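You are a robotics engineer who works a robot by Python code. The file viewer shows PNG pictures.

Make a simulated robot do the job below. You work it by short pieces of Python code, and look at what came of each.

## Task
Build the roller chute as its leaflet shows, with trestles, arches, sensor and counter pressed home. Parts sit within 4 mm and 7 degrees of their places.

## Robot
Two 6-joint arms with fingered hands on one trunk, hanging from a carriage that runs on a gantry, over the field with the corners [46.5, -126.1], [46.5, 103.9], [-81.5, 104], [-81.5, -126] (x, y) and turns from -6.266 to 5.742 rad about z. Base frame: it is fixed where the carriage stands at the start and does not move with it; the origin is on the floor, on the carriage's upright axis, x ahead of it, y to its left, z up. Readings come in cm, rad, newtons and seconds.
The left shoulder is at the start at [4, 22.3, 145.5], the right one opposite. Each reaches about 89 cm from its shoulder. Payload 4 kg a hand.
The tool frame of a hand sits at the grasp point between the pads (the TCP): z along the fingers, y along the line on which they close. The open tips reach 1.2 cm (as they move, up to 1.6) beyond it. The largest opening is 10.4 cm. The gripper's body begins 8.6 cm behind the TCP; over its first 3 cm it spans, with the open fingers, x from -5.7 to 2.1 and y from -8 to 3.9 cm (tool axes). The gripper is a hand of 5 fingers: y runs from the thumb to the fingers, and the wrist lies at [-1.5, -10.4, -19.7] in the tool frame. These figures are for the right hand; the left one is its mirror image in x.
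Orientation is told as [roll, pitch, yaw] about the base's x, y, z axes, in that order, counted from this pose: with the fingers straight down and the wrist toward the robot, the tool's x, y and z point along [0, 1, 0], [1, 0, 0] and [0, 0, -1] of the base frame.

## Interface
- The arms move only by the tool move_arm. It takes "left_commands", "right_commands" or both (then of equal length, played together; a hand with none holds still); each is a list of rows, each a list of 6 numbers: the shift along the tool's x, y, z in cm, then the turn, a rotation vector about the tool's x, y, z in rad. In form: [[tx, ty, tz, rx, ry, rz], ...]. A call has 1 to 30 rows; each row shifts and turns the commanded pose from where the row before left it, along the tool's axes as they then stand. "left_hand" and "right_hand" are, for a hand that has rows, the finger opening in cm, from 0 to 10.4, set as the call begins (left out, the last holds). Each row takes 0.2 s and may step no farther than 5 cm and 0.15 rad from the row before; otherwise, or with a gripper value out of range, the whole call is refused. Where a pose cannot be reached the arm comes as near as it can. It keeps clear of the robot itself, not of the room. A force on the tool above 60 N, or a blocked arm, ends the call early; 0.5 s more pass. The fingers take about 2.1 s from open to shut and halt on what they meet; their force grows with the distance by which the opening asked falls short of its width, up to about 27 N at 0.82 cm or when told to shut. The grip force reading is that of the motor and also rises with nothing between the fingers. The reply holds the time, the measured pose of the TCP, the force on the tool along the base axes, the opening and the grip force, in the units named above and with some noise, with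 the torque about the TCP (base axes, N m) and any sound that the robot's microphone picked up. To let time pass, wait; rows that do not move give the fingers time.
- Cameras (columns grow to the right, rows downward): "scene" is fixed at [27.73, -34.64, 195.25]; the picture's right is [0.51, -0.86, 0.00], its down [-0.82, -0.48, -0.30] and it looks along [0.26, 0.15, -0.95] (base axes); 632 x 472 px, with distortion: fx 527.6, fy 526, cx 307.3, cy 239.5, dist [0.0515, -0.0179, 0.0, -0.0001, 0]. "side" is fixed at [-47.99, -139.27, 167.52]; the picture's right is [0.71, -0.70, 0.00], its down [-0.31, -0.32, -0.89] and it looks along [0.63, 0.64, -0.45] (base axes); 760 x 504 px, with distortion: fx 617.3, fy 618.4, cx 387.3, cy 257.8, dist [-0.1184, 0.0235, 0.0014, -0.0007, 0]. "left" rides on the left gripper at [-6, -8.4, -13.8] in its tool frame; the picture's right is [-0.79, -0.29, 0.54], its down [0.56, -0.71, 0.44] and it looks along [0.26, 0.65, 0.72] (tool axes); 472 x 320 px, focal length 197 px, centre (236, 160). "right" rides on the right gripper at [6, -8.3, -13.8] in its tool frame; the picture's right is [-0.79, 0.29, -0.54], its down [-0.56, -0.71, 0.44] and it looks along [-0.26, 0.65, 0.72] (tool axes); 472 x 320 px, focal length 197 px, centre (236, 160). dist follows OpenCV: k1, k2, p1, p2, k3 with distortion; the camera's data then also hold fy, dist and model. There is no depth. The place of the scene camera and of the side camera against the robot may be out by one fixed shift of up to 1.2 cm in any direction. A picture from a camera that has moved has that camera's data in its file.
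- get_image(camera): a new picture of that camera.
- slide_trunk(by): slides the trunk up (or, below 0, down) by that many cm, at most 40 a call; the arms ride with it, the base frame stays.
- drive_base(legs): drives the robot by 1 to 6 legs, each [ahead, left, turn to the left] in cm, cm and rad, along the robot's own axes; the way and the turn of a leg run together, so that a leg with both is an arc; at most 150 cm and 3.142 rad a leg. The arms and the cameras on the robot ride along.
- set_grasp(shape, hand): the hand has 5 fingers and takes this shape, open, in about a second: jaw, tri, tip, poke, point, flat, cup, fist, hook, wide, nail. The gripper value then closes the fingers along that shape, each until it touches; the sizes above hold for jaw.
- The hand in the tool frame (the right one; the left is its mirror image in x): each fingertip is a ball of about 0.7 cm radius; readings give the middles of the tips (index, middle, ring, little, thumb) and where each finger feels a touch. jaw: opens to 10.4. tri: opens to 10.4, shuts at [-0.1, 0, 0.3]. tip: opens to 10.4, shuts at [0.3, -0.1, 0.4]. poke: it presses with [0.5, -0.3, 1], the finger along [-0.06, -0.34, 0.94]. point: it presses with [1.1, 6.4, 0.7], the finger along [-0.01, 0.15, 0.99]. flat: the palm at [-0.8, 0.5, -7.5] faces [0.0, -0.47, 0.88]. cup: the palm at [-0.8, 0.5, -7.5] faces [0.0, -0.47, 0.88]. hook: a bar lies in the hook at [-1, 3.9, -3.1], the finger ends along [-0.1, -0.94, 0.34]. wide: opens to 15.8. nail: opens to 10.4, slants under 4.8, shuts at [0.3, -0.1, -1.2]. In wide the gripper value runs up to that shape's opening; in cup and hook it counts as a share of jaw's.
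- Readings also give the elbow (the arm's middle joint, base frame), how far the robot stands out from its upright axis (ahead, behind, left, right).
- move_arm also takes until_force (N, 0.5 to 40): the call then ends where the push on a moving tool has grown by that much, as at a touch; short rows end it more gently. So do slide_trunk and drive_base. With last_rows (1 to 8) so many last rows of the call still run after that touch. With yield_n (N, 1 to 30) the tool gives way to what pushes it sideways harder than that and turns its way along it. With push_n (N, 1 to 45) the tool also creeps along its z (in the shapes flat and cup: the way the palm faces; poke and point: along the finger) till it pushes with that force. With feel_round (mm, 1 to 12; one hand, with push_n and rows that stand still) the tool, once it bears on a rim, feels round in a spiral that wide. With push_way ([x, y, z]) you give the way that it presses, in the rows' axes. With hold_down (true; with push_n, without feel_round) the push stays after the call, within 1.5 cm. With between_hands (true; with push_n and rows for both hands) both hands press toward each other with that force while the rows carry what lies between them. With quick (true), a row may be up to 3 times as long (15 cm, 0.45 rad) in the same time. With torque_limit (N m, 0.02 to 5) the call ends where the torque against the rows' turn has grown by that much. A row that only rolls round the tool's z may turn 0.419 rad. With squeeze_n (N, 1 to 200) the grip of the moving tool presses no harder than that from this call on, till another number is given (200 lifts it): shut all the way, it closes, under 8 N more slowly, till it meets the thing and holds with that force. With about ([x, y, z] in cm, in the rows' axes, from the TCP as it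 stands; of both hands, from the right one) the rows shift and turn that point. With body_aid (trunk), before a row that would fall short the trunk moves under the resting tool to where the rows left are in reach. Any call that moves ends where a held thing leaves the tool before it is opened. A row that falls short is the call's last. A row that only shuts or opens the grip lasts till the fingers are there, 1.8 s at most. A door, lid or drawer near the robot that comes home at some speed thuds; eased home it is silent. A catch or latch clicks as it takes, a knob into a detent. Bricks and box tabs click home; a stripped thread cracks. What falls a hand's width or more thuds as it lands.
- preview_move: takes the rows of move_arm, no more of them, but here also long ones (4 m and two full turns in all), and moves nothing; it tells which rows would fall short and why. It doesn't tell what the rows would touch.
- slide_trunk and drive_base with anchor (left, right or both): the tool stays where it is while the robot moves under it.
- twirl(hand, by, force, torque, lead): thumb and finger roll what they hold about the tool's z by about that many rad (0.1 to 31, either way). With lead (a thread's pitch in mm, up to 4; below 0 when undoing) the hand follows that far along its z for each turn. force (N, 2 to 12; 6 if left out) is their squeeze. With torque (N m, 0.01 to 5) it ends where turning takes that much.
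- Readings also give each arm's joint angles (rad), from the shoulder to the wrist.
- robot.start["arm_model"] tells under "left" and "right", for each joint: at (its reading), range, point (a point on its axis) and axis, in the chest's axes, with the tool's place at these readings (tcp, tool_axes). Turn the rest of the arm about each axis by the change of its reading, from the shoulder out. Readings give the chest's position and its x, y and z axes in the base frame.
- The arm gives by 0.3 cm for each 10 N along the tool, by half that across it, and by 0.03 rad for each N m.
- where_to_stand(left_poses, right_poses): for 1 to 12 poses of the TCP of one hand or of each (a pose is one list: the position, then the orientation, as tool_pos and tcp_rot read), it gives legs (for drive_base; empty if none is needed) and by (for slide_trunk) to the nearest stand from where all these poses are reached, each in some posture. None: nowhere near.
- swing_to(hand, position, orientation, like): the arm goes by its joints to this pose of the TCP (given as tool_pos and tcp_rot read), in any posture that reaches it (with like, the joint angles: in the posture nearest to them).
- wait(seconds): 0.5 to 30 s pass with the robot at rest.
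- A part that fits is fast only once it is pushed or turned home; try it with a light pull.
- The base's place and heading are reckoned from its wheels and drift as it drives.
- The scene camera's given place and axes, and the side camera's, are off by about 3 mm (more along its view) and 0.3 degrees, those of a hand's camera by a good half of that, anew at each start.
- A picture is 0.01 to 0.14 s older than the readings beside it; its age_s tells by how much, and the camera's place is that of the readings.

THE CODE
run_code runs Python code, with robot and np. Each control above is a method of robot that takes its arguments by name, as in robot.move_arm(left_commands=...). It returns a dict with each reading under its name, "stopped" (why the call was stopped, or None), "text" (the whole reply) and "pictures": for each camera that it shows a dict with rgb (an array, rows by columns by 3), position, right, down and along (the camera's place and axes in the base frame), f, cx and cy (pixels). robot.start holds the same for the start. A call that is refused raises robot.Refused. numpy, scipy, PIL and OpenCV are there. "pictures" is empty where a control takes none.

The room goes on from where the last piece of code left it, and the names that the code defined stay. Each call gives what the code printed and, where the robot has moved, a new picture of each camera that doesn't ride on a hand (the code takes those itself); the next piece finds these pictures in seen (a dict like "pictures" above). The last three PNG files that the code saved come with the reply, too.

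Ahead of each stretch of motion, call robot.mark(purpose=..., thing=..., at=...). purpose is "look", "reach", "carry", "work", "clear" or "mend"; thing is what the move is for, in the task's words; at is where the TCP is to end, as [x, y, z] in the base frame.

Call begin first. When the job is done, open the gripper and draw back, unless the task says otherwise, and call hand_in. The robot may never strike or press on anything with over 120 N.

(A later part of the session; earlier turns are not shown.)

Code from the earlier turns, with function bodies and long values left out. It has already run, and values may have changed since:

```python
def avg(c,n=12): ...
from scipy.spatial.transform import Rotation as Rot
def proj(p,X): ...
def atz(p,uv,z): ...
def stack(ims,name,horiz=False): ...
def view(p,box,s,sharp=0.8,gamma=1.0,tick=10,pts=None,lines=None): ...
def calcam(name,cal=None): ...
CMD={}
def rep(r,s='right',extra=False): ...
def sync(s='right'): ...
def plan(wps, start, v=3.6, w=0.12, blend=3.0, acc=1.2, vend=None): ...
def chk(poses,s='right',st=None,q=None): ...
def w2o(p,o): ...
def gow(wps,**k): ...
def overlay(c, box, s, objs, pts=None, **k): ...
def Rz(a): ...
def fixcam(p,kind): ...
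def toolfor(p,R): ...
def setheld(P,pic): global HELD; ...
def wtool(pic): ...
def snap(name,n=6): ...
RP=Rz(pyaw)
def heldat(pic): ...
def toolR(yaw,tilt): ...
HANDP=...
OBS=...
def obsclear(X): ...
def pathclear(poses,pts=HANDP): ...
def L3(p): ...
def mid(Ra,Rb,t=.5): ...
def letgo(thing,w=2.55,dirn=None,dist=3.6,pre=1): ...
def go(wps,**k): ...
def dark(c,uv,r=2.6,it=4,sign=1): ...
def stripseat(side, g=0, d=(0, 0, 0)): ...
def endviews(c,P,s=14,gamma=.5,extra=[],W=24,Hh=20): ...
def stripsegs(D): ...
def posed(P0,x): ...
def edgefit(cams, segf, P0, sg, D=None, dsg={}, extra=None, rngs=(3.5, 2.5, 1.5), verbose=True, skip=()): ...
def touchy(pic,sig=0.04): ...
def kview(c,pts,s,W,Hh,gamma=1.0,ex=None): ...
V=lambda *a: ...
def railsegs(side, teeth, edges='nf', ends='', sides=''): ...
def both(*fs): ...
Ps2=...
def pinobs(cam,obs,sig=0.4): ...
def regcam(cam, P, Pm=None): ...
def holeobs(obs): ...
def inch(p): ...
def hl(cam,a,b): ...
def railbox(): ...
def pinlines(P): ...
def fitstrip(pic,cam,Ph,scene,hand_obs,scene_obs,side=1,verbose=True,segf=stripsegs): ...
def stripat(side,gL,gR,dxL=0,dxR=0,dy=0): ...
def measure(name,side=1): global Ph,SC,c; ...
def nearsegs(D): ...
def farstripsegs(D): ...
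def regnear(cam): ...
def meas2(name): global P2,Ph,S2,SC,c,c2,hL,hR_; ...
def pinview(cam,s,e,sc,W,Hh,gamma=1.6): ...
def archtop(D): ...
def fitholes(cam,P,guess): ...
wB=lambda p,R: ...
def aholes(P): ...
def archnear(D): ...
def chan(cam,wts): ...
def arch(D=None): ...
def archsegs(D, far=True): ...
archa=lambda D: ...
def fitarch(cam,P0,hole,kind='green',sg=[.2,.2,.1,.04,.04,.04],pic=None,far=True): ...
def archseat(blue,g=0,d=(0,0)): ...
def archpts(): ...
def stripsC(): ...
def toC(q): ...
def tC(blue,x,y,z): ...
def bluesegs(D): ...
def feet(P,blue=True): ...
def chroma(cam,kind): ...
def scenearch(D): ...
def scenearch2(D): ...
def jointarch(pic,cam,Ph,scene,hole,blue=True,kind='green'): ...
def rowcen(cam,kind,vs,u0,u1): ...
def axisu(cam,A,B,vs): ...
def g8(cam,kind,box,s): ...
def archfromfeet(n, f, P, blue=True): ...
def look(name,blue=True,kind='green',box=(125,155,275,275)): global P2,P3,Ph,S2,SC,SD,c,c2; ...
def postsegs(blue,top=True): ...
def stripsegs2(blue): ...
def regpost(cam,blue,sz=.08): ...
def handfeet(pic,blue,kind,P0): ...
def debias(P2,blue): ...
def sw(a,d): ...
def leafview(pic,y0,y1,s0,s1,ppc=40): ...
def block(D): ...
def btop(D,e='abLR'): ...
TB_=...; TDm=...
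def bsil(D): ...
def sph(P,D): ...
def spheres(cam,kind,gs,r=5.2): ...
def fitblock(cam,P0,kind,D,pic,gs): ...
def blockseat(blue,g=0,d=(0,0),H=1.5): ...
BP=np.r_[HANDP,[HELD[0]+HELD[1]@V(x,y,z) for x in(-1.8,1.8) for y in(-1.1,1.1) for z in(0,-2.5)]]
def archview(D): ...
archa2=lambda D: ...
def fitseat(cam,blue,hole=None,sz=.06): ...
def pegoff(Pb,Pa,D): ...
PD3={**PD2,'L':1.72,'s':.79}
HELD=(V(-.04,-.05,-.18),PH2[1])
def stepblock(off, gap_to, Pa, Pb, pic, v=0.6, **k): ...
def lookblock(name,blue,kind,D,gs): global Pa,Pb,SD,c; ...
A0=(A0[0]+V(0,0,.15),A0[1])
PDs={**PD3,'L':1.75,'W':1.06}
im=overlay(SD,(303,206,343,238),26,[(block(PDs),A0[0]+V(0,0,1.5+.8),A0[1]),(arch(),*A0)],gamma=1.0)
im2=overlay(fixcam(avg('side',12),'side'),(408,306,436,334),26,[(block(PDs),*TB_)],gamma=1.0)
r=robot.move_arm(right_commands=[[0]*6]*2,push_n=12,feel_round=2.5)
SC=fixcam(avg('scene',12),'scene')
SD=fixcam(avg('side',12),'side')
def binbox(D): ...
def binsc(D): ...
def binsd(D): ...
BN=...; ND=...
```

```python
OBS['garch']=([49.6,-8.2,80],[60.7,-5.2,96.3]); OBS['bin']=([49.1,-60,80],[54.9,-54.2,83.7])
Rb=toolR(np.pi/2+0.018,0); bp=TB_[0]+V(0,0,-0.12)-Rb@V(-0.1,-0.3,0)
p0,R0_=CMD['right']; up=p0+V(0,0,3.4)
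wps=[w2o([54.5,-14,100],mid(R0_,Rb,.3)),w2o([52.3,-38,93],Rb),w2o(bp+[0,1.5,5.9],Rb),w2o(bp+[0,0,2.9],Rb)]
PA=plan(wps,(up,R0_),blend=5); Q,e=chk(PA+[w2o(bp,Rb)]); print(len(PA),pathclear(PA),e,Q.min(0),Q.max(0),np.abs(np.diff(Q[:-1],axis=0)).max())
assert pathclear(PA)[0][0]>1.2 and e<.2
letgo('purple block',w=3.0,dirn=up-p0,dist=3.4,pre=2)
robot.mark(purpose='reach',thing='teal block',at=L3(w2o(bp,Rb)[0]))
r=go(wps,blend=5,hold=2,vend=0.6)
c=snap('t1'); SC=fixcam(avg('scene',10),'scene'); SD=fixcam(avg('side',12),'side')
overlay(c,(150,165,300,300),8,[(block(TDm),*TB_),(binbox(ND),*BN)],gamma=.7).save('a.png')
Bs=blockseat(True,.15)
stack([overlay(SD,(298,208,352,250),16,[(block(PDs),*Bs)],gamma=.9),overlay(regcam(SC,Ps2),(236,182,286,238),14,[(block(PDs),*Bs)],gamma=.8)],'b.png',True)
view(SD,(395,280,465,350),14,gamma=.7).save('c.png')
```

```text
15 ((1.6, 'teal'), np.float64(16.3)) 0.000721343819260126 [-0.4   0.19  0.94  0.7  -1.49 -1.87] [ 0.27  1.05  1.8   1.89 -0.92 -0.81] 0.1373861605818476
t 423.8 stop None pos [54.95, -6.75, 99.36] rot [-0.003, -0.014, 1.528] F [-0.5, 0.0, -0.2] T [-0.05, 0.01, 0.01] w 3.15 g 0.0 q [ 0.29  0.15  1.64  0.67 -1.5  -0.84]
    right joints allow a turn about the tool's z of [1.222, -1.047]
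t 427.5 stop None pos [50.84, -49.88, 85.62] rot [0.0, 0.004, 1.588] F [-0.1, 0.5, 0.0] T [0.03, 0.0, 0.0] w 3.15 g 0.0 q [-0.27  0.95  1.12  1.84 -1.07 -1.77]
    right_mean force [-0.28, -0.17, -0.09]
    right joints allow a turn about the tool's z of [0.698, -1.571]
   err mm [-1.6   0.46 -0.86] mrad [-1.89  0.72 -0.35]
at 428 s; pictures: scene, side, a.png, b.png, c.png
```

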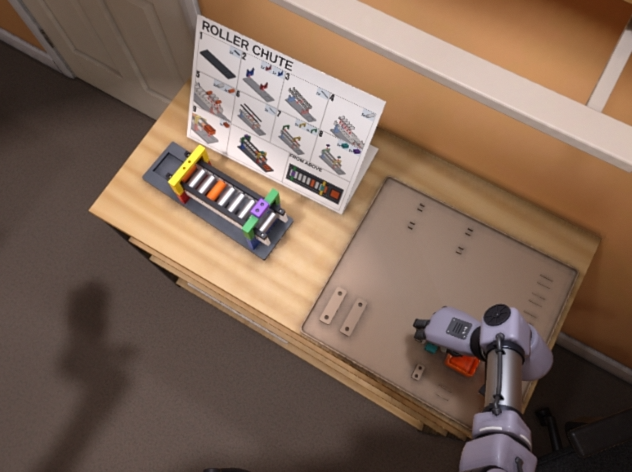

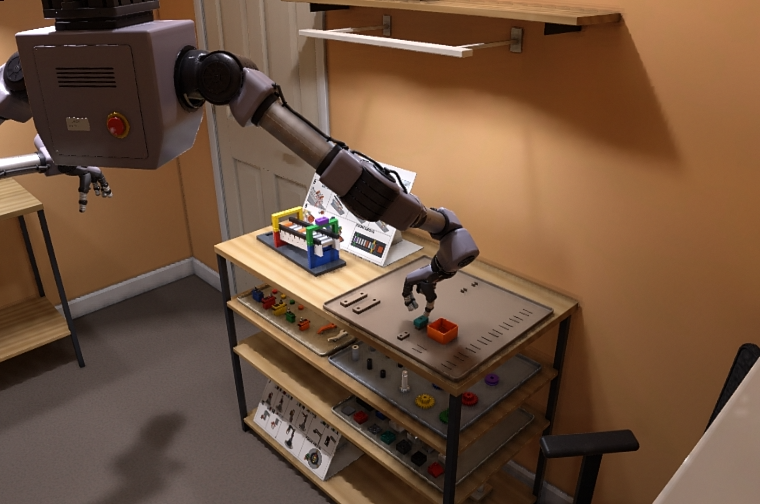

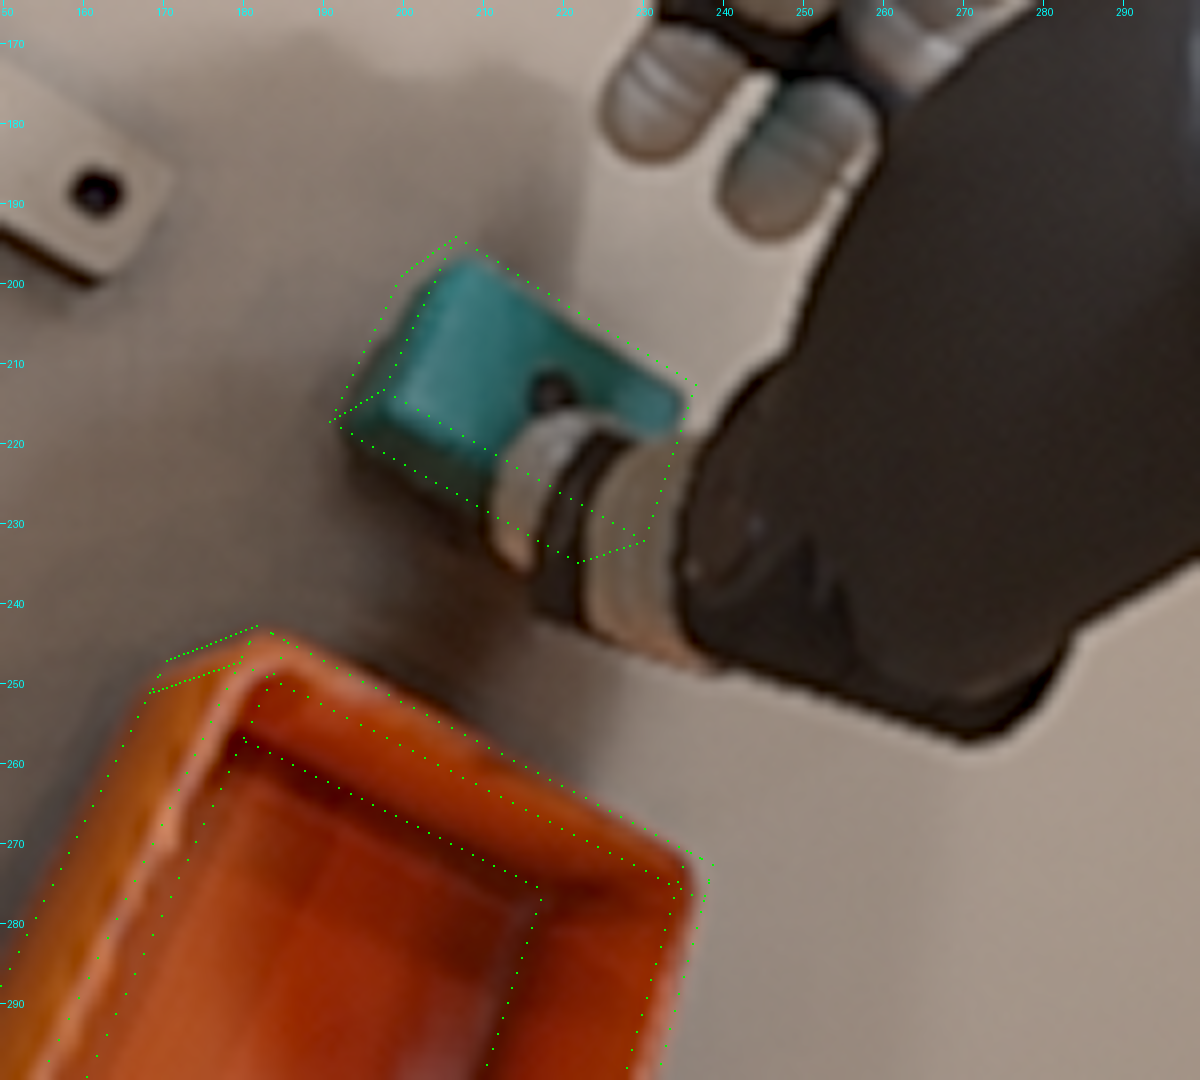

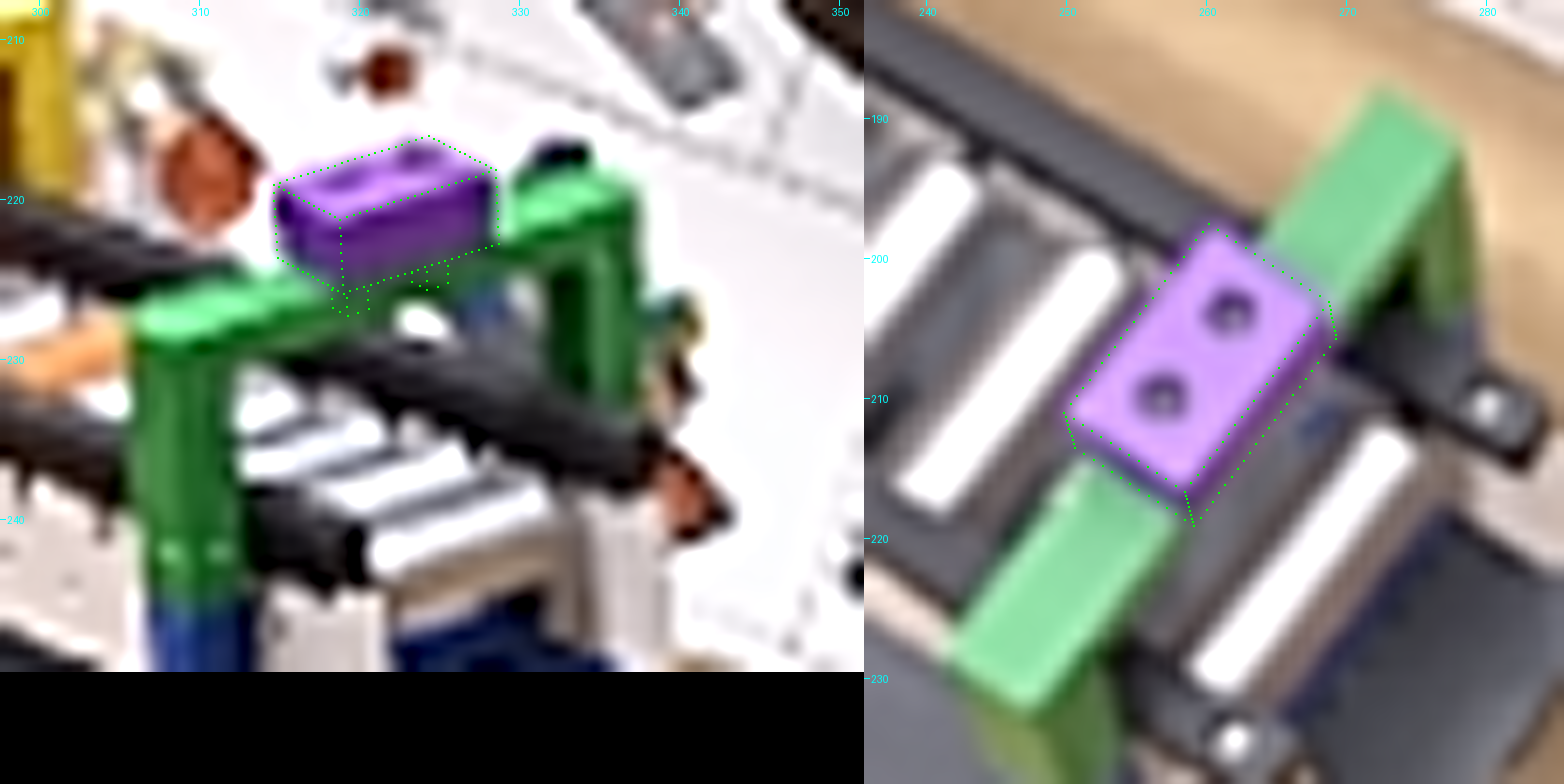

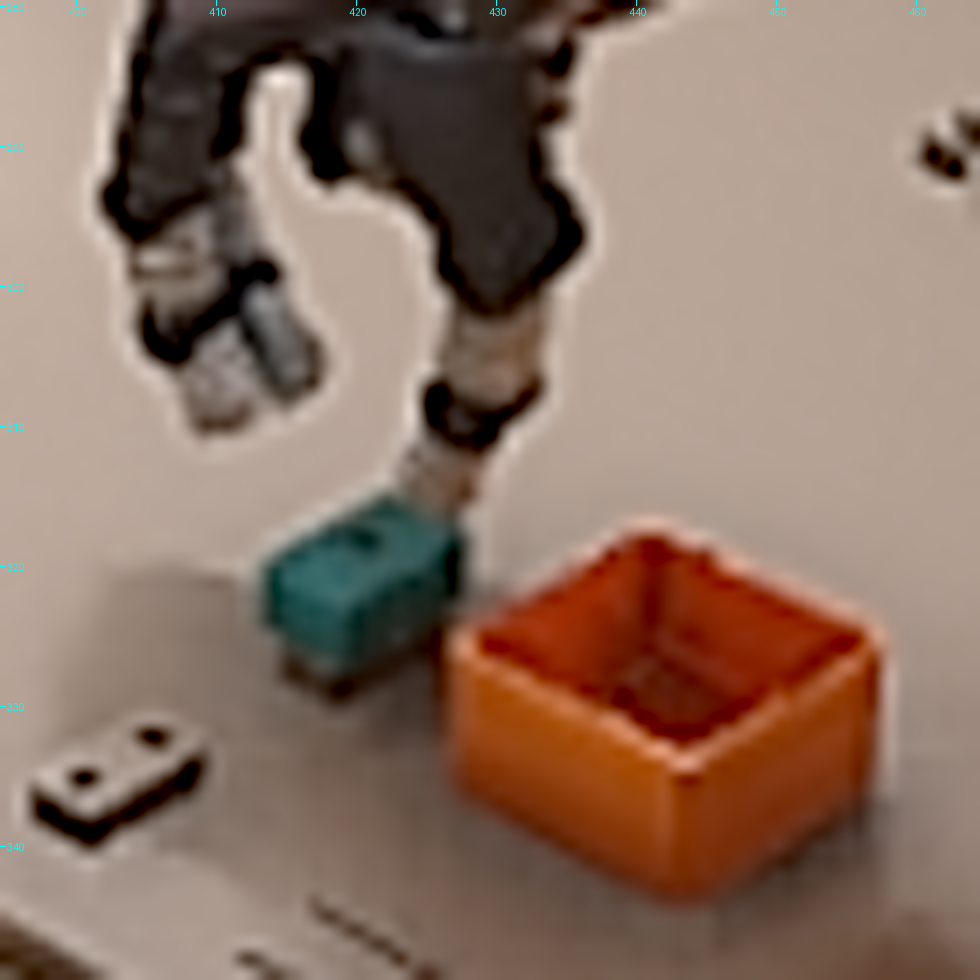

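```python
ts=dark(c,(218.5,214),3.6); print(ts)
T2,_=edgefit([(chroma(c,'teal'),.4,None)],lambda D:btop(D,'bL')+[('R',V(-D['L'],-D['W']+.2,0),V(-D['L'],-.55,0),2),('a',V(D['L']-.3,D['W'],0),V(.4,D['W'],0),4)],TB_,[.15,.15,.02,.002,.002,.01],{**PD3,'L':1.72,'W':1.0},{'L':.05,'W':.04},rngs=(3,2,1.5))
print(T2[0],wtool('t1')[0]); im1=overlay(c,(180,185,250,245),12,[(block(PD3),*T2)],gamma=.7)
assert np.linalg.norm(T2[0]-TB_[0])<.35
bp=T2[0]+V(0,0,-0.15)-Rb@V(-0.1,-0.25,0); CMD['right']=w2o(*wtool('t1'))
r=gow([(bp+V(0,0,1.6),Rb),(bp,Rb)],v=1.0,acc=.6,vend=.4,blend=.5,until_force=3); assert not r['stopped']
r=robot.move_arm(right_commands=[[0]*6],right_hand=0.0,squeeze_n=22); rep(r); print(r['right_fingertips'])
assert r['right_touch'][0] and r['right_touch'][1] and r['right_touch'][4] and 1.2<r['right_width']<2.4
c=snap('t2',4); setheld(T2,'t2'); print(HELD); TH=HELD
stack([im1,overlay(c,(190,170,270,240),10,[(block(PD3),*T2)],gamma=.7)],'a.png',True)
OBS.pop('teal',None); hov=toolfor(*blockseat(False,3.15)); p0,R0_=CMD['right']
wps=[(p0+V(0,0.2,5.0),R0_),w2o([52.5,-35,96],mid(Rb,hov[1],.3)),w2o([54.5,-12,101.5],mid(Rb,hov[1],.7)),w2o([55.7,4,101.3],hov[1]),w2o(hov[0]+[0,-1,1.5],hov[1]),w2o(*hov)]
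PA=plan(wps,(p0+V(0,0,1.4),R0_),blend=[2.5,5,4,4,2]); Q,e=chk(PA); print(len(PA),pathclear(PA[1:],BP),e,Q.min(0),Q.max(0),np.abs(np.diff(Q,axis=0)).max()); print([obsclear(BP@R.T+p) for p,R in PA])
```

```text
[219.09 213.29]
0b:6 -0.05/0.28 0L:4 -0.08/0.42 0R:2 0.04/0.07 0a:4 -0.06/0.18
offset [0.045, 0.187, -0.0, -0.0, -0.0, -0.003] sd [0.02, 0.016, 0.02, 0.002, 0.002, 0.008] {'L': 1.75, 'W': 1.048}
[ 51.19 -50.55  82.98] [ 50.96 -50.01  85.67]
t 429.2 stop None pos [51.18, -50.27, 82.79] rot [0.0, 0.002, 1.588] F [0.3, 0.4, -0.2] T [-0.02, -0.01, -0.03] w 3.15 g 0.1 q [-0.13  0.85  0.93  1.76 -1.14 -1.87]
    right joints allow a turn about the tool's z of [0.698, -0.524]
   err mm [ 0.9   0.08 -0.08] mrad [-0.77 -0.17  0.16]
t 430.3 stop None pos [51.17, -50.28, 82.79] rot [0.0, 0.002, 1.588] F [0.3, 0.4, -0.2] T [0.05, 0.05, -0.03] w 2.02 g 22.4 q [-0.13  0.85  0.93  1.76 -1.14 -1.87]
    right_mean force [0.06, 0.27, 0.01]
    right_touch [[0.74, 0.9, 0.47], [-1.01, 0.93, 0.32], None, None, [-0.02, -1.32, 0.19]]
    right joints allow a turn about the tool's z of [0.698, -0.524]
[[0.65, 1.44, 0.34], [-1.03, 1.51, 0.33], [-2.57, -0.77, -5.6], [-4.24, -1.03, -6.26], [-0.06, -1.83, 0.16]]
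(array([-0.02, -0.25, -0.16]), array([[ 1.,  0., -0.],
       [ 0., -1., -0.],
       [-0.,  0., -1.]]))
22 ((2.1, 'yarch'), np.float64(13.1)) 0.0008204152668147869 [-0.42 -0.18  0.83  0.35 -1.55 -1.79] [ 0.73  1.08  1.84  1.9  -0.88 -0.77] 0.18221581187921787
[(2.8, 'bin'), (3.8, 'bin'), (7.2, 'bin'), (10.7, 'bin'), (14.2, 'bin'), (17.7, 'bin'), (20.7, 'chuteH'), (18.1, 'chuteH'), (15.4, 'garch'), (12.5, 'garch'), (10.0, 'garch'), (8.2, 'garch'), (5.1, 'garch'), (3.0, 'garch'), (2.8, 'garch'), (2.8, 'garch'), (4.8, 'garch'), (7.8, 'garch'), (6.3, 'yarch'), (4.2, 'yarch'), (3.0, 'yarch'), (2.1, 'yarch')]
at 430 s; pictures: scene, side, a.png
```

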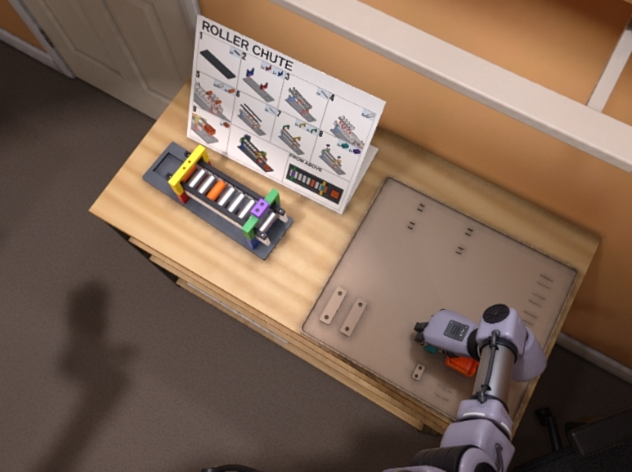

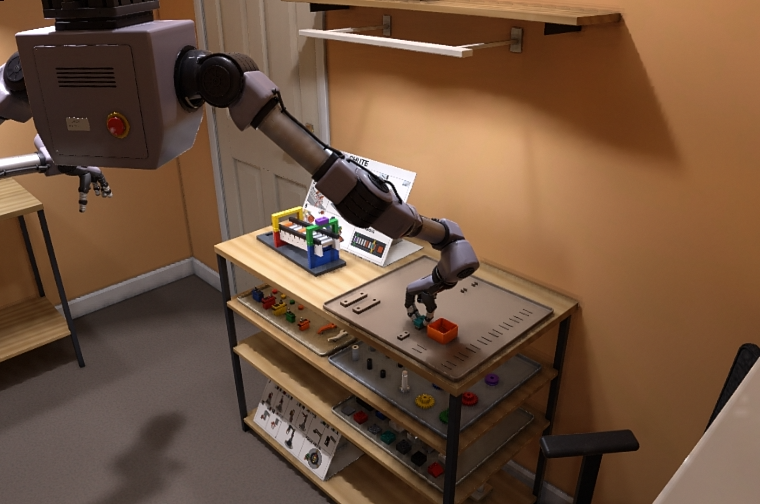

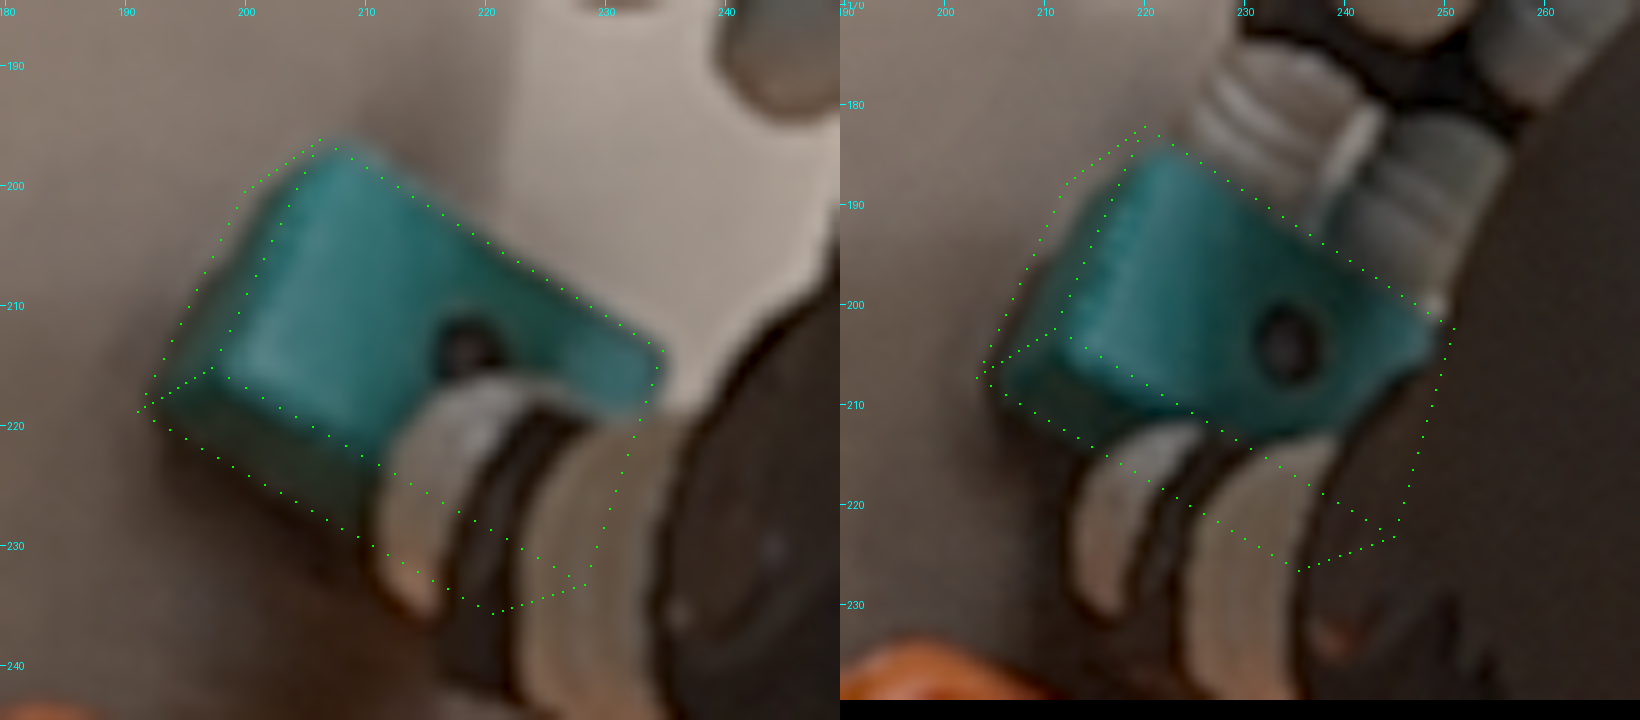

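```python
HELD=(V(-.12,-.2,-.14),TH[1]); hov=toolfor(*blockseat(False,3.15)); p0,R0_=CMD['right']
wps=[(p0+V(0,0.2,5.0),R0_),w2o([52.5,-35,96],mid(Rb,hov[1],.3)),w2o([54.5,-12,101.5],mid(Rb,hov[1],.7)),w2o([55.7,4,101.3],hov[1]),w2o(hov[0]+[0,-1,1.5],hov[1]),w2o(*hov)]
robot.mark(purpose='carry',thing='teal block',at=L3(w2o(*toolfor(*blockseat(False,.15)))[0]))
r=go([(p0+V(0,0,1.4),R0_)],v=.5,until_force=6); assert not r['stopped']
r=go(wps,blend=[2.5,5,4,4,2],hold=3,vend=0.5)
c=snap('t3'); SD=fixcam(avg('side',12),'side'); P0=heldat('t3')
overlay(c,(155,170,265,260),11,[(block(PD3),*P0),(arch(),*archseat(False,.15))],gamma=.7).save('a.png')
```

```text
t 431.4 stop None pos [51.14, -50.2, 84.15] rot [0.002, 0.002, 1.588] F [0.2, 0.1, -0.7] T [0.01, 0.0, 0.01] w 1.59 g 21.9 q [-0.2   0.9   1.02  1.8  -1.11 -1.82]
    right_touch [[0.62, 1.09, 0.4], [-1.01, 1.06, 0.34], None, None, [0.02, -1.2, 0.32]]
    right joints allow a turn about the tool's z of [0.698, -1.396]
   err mm [ 0.67  0.21 -0.3 ] mrad [-0.47  1.07 -1.18]
t 436.7 stop None pos [56.47, 13.2, 97.19] rot [0.002, 0.0, 1.506] F [0.5, -0.3, -0.2] T [0.0, 0.0, -0.02] w 1.61 g 22.0 q [ 0.73 -0.18  0.85  0.35 -1.14 -0.89]
    right_mean force [-0.04, 0.32, -0.29]
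    right_touch [[0.72, 1.05, 0.35], [-1.02, 0.99, 0.29], None, None, [-0.06, -1.17, 0.2]]
    right joints allow a turn about the tool's z of [0.524, -0.349]
   err mm [0.52 1.4  1.4 ] mrad [5.37 1.58 0.37]
at 437 s; pictures: scene, side, a.png
```

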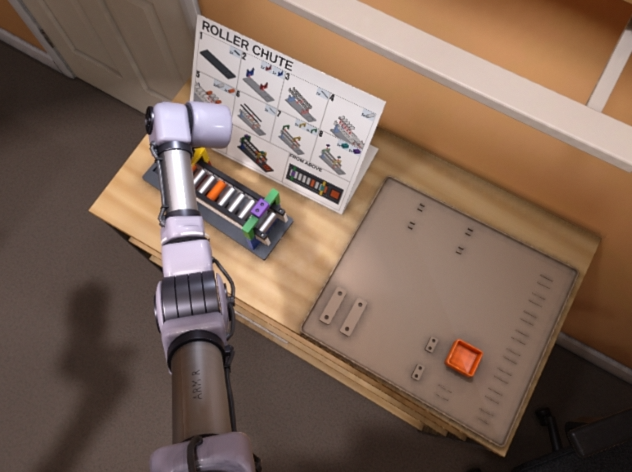

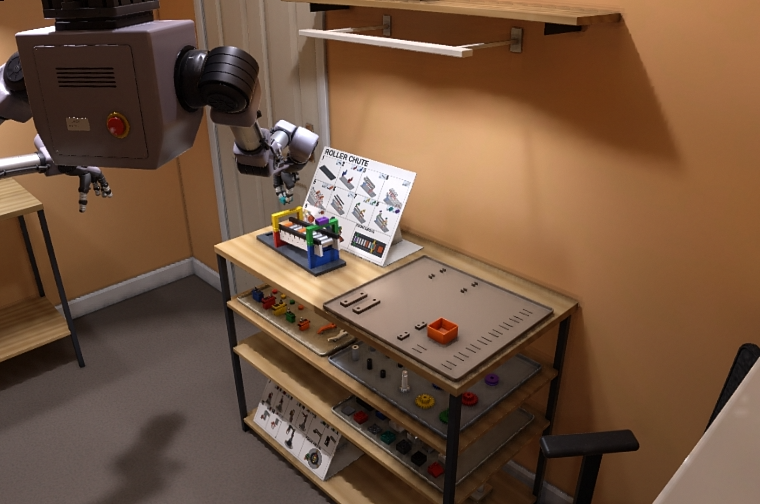

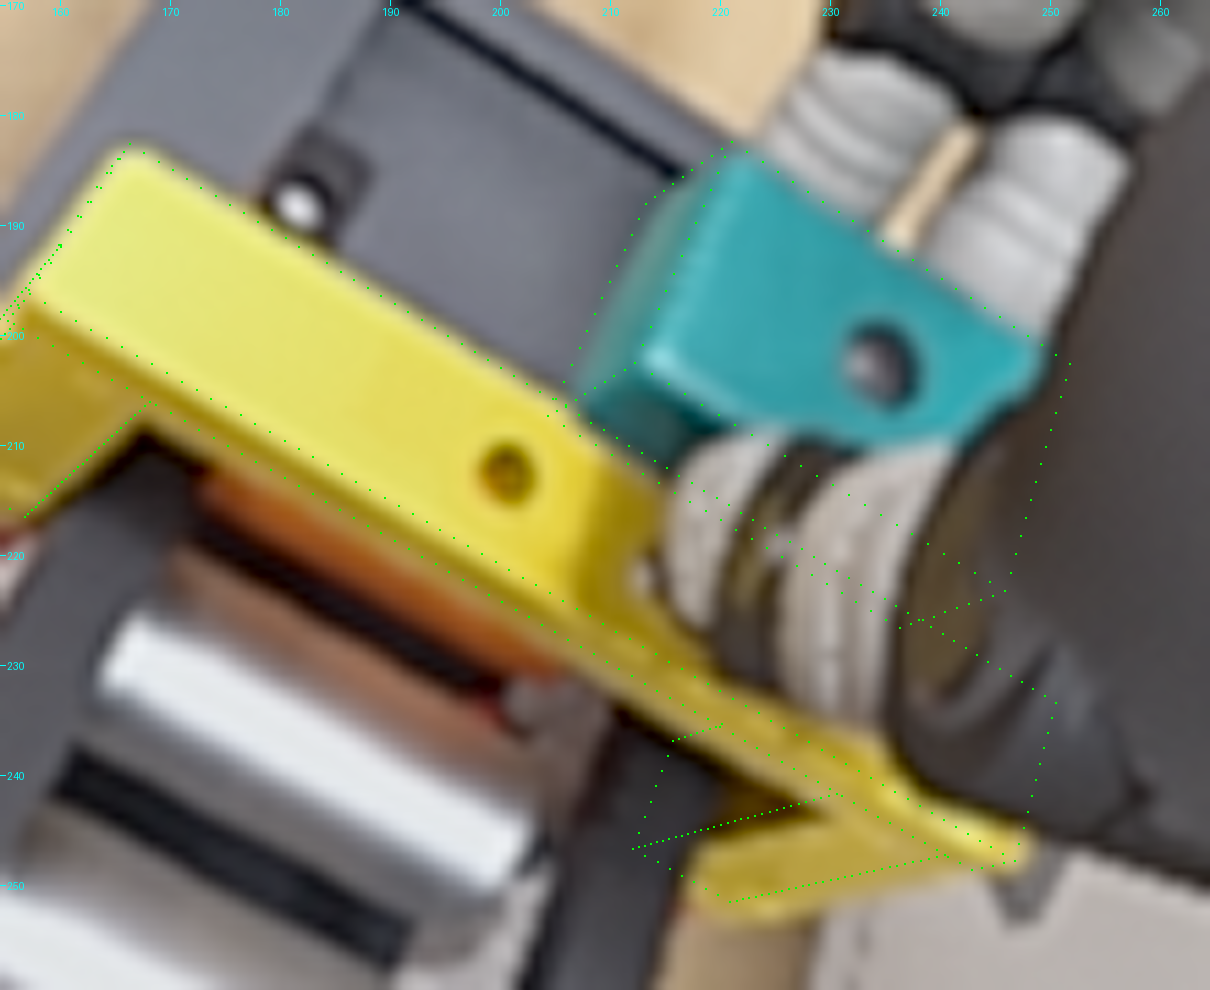

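```python
ho=dark(c,(200.5,212.5),4.2); print(ho)
Pa=fitseat(c,False,ho); print(Pa[0]-archseat(False)[0])
Pb=fitblock(c,heldat('t3'),'teal',PD3,'t3',[(234.4,202.7)]); setheld(Pb,'t3'); off=np.mean(pegoff(Pb,Pa,PD3),0); print(HELD[0],pegoff(Pb,Pa,PD3),Rot.from_matrix(Pa[1].T@Pb[1]).as_rotvec())
overlay(c,(155,170,265,260),11,[(block(PD3),*Pb),(arch(),*Pa)],gamma=.7,pts=list(proj(c,Pb[0]+V(0,0,.1)))+list(proj(c,np.array(aholes(Pa))))).save('b.png')
assert abs(off[0])<.5 and abs(off[1])<.6 and 2.4<off[2]<3.6
off3=off-V(.078,.04,.11)
r=stepblock(off3,1.15,Pa,Pb,'t3',until_force=4)
lookblock('t4',False,'teal',PD3,[(234.4,202.7)])
```

```text
[200.73 212.5 ]
0b:6 0.38/0.19 0e:3 -0.16/0.14 0u:2 -0.52/0.67 0fe:2 0.01/0.12 0fo:4 -0.17/0.09 1a:8 -0.19/0.14
offset [0.076, 0.196, 0.24, 0.0, 0.001, -0.018] sd [0.02, 0.023, 0.055, 0.004, 0.004, 0.004] {}
[-0.09 -0.19  0.39]
0b:6 -0.08/0.08 0Lb:5 -0.06/0.17 0ab:3 0.17/0.20 0v:3 0.60/0.68
offset [-0.145, -0.075, -0.127, 0.018, 0.011, -0.019] sd [0.027, 0.038, 0.06, 0.022, 0.015, 0.016] {}
[-0.26 -0.12 -0.01] [[0.276, 0.392, 2.794], [0.276, 0.39, 2.809]] [ 0.01  0.01 -0.  ]
t 438.1 stop None pos [56.25, 12.63, 95.56] rot [0.002, 0.0, 1.506] F [-0.5, -0.1, -0.6] T [-0.02, 0.03, -0.02] w 1.61 g 22.1 q [ 0.72 -0.17  0.81  0.37 -1.1  -0.91]
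    right_mean force [0.16, 0.15, 0.18]
    right_touch [[0.72, 1.02, 0.39], [-0.97, 1.02, 0.34], None, None, [-0.01, -1.22, 0.23]]
    right joints allow a turn about the tool's z of [0.524, -0.175]
   err mm [ 0.32 -0.91  0.57] mrad [-7.41 -5.28  0.42]
0b:6 0.46/0.10 0e:3 -0.08/0.14 0u:3 -0.53/0.68 0fo:3 -0.09/1.23 1a:8 -0.13/0.12
offset [0.046, 0.202, 0.122, 0.0, 0.0, -0.015] sd [0.021, 0.029, 0.068, 0.004, 0.004, 0.005] {}
0b:6 0.06/0.09 0Lb:4 0.04/0.11 0ab:3 -0.23/0.50 0v:2 0.12/0.28
offset [-0.007, -0.01, -0.012, 0.012, 0.007, -0.0] sd [0.024, 0.036, 0.055, 0.022, 0.016, 0.016] {}
arch [-0.06 -0.2   0.27] in tool [-0.27 -0.12 -0.  ] [[0.128, -0.073, 1.41], [0.127, -0.078, 1.442]] [ 0.03  0.02 -0.  ]
at 438 s; pictures: scene, side, b.png, a.png
```

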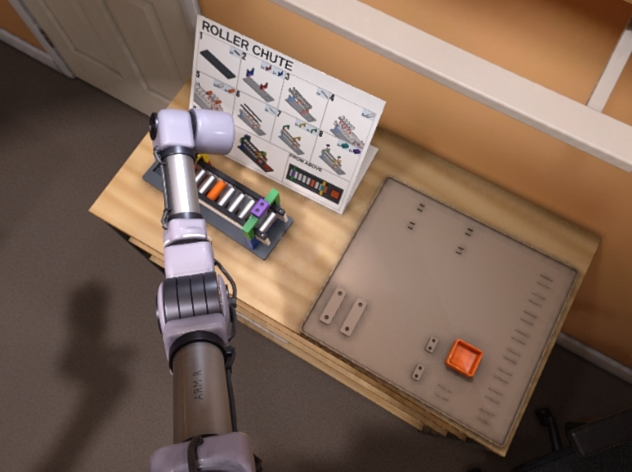

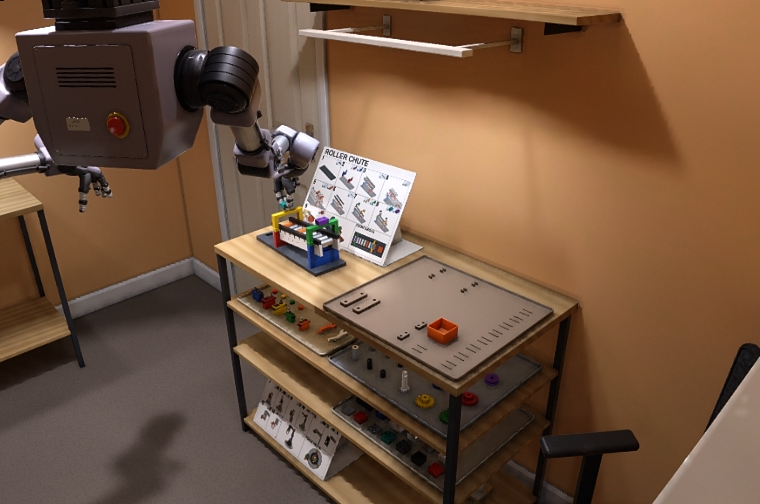

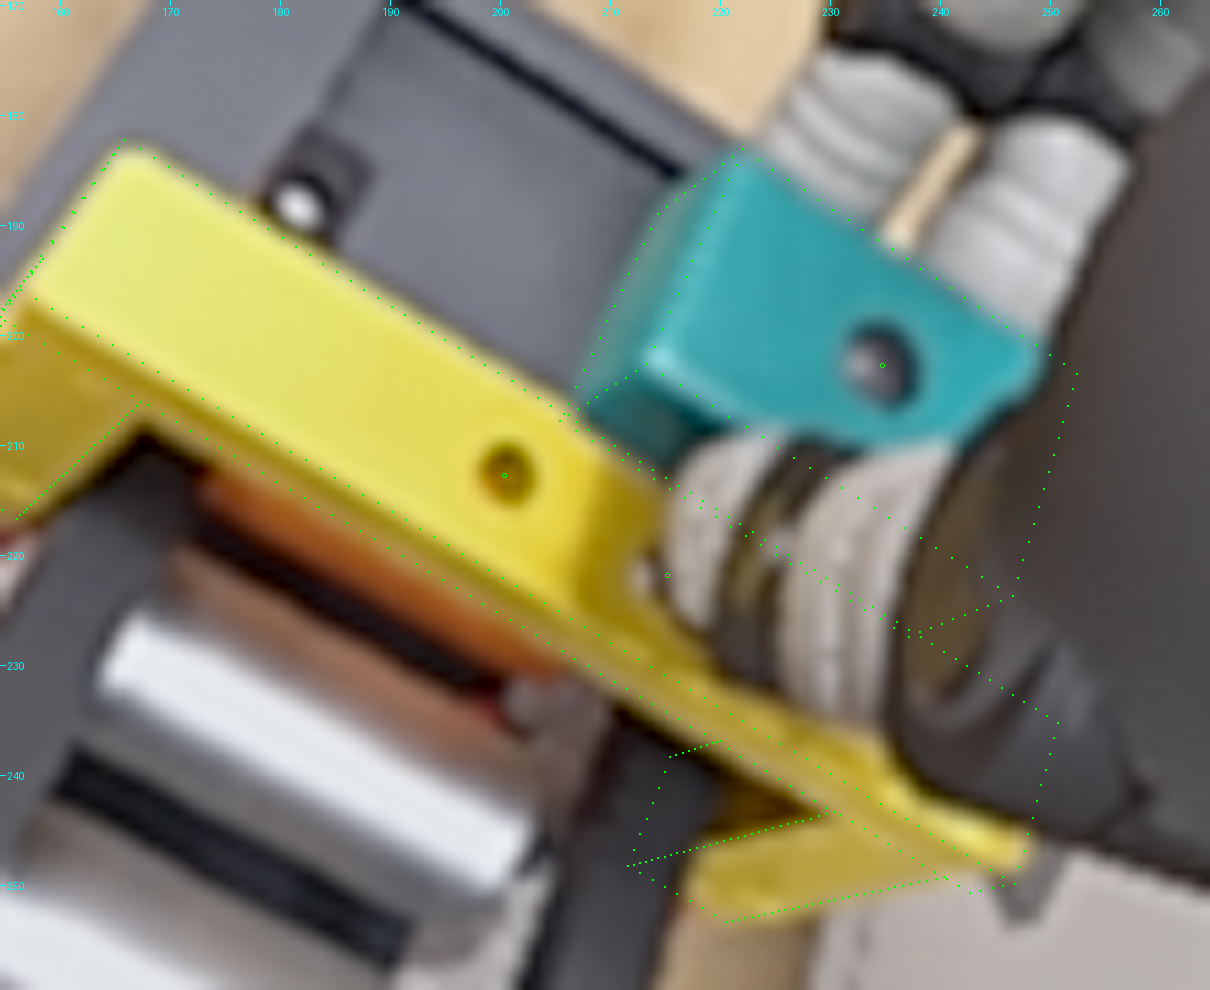

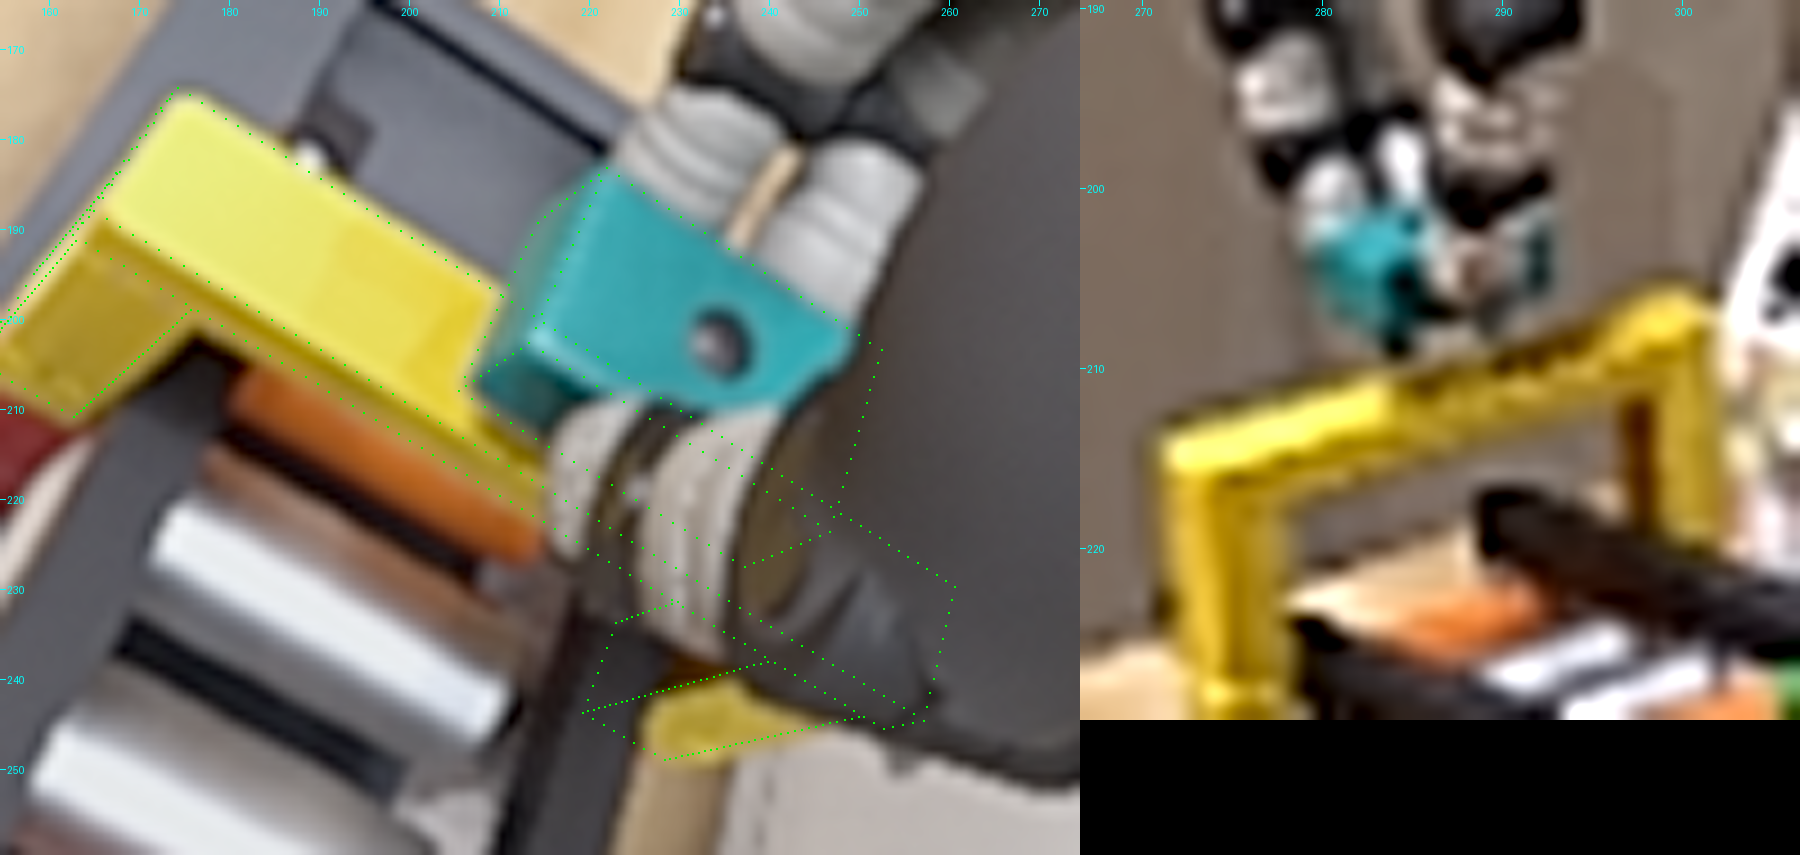

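```python
SD=fixcam(avg('side',32),'side'); A0=archseat(False,.15)
overlay(SD,(266,194,306,224),30,[(block(PDs),A0[0]+V(0,0,1.5+1.5),A0[1]),(arch(),*A0)],gamma=.8).save('a.png')
np.set_printoptions(linewidth=220)
for v in(203,204,205,206): print(v,np.round(chroma(SD,'teal')['f32'][v,275:297,0]).astype(int))
for v in(204,205,206): print(v,np.round(SD['f32'][v,275:297].mean(1)).astype(int))
```

```text
203 [-63 -59 -55 -38  19 122 229 301 326 295 201  79 -10 -48 -55 -36   0  19  -9 -49 -68 -72]
204 [-63 -59 -53 -36  22 130 237 299 304 253 157  47 -30 -63 -65 -39   4  23  -6 -46 -67 -72]
205 [-63 -58 -53 -39  11 103 198 249 244 174 104  17 -44 -70 -65 -35   2  15 -13 -50 -71 -84]
206 [ -63  -58  -54  -44  -10   60  140  191  193  150   80   10  -42  -61  -51  -30  -13  -14  -38  -69  -95 -124]
204 [100 101  96  86  83  85  95 119 123  91  86 136 156 106  99 112 100  57  91 102 100  99]
205 [ 99 100  96  87  82  84  87  91  88  39  38 102 149  83  88  87  79  48  87 101  99  97]
206 [100 101  96  91  87  93  89  91  83  40  28  49  83  80  58  57  72  74  95 100  95  90]
at 438 s; pictures: a.png
```

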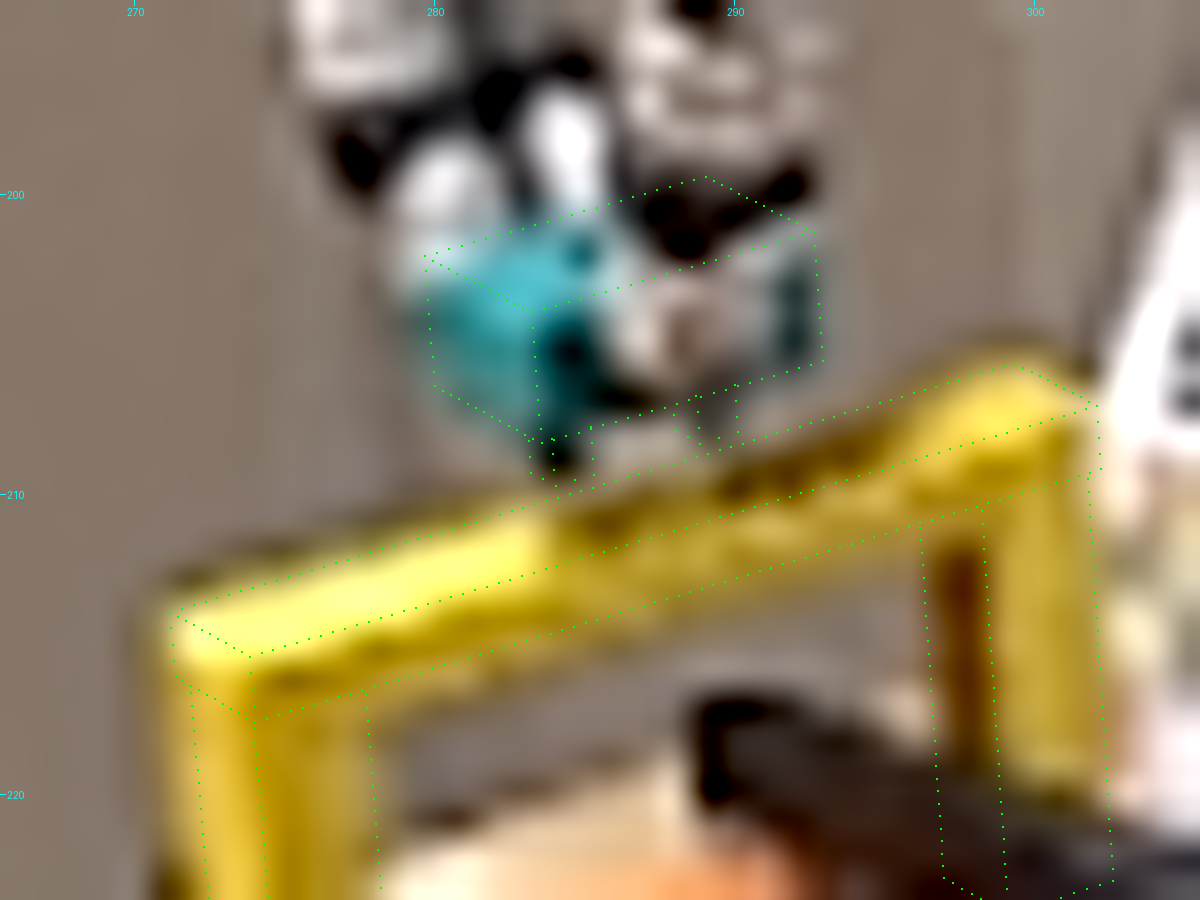

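```python
p0,R0_=CMD['right']; d=RP@V(0.0,.15,0)
r=go([(p0+d+V(0,0,-.4),R0_),(p0+d+V(0,0,-1.2),R0_)],v=0.3,blend=.1,until_force=3.5)
robot.mark(purpose='work',thing='teal block',at=L3(p0+d-V(0,0,1.55)))
r=robot.move_arm(right_commands=[[0]*6]*2,push_n=12,feel_round=2.5); rep(r); sync()
lookblock('t5',False,'teal',PD3,[(234.4,202.7)])
```

```text
t 439.6 stop None pos [56.22, 12.84, 94.36] rot [0.0, 0.0, 1.506] F [0.0, 0.1, -0.3] T [-0.03, 0.0, 0.02] w 1.61 g 21.9 q [ 0.74 -0.17  0.74  0.38 -1.06 -0.93]
    right_touch [[0.72, 0.98, 0.44], [-0.98, 1.01, 0.2], None, None, [-0.02, -1.2, 0.2]]
    right joints allow a turn about the tool's z of [0.524, -0.175]
   err mm [-0.32 -0.33 -0.75] mrad [-6.94 -4.02  0.24]
t 441.4 stop stopped in row 2 (right hand): it sank and bears again, or is held from two sides; the commanded pose is now the measured one pos [56.47, 12.86, 93.89] rot [0.01, -0.004, 1.504] F [-1.0, -1.0, 3.3] T [-0.02, 0.01, -0.04] w 1.63 g 21.9 q [ 0.76 -0.17  0.7   0.39 -1.04 -0.94]
    right_mean force [-2.11, -1.16, 6.9]
    right_touch [[0.7, 0.88, 0.38], [-1.0, 0.98, 0.32], None, None, [0.02, -1.25, 0.14]]
    right joints allow a turn about the tool's z of [0.524, -0.175]
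    the right tool went since the first touch [0.03, 0.1, -0.01]
    heard snap
    stopped in row 2 (right hand) it sank and bears again, or is held from two sides; the commanded pose is now the measured one
0b:6 0.38/0.25 0e:3 0.03/0.18 0u:4 0.16/1.18 0fo:1 0.13/0.00 1a:7 -0.29/0.16
offset [-0.025, 0.102, 0.026, -0.002, -0.001, 0.006] sd [0.019, 0.028, 0.055, 0.004, 0.004, 0.005] {}
0b:6 0.08/0.16 0Lb:5 -0.05/0.08 0ab:2 -0.09/0.18 0v:2 0.28/0.26
offset [-0.031, 0.052, -0.011, 0.003, 0.001, 0.0] sd [0.024, 0.036, 0.055, 0.022, 0.015, 0.016] {}
arch [ 0.02 -0.1   0.18] in tool [-0.29 -0.18 -0.  ] [[0.15, 0.039, -0.146], [0.149, -0.008, -0.14]] [ 0.02  0.   -0.03]
at 441 s; pictures: scene, side, a.png
```

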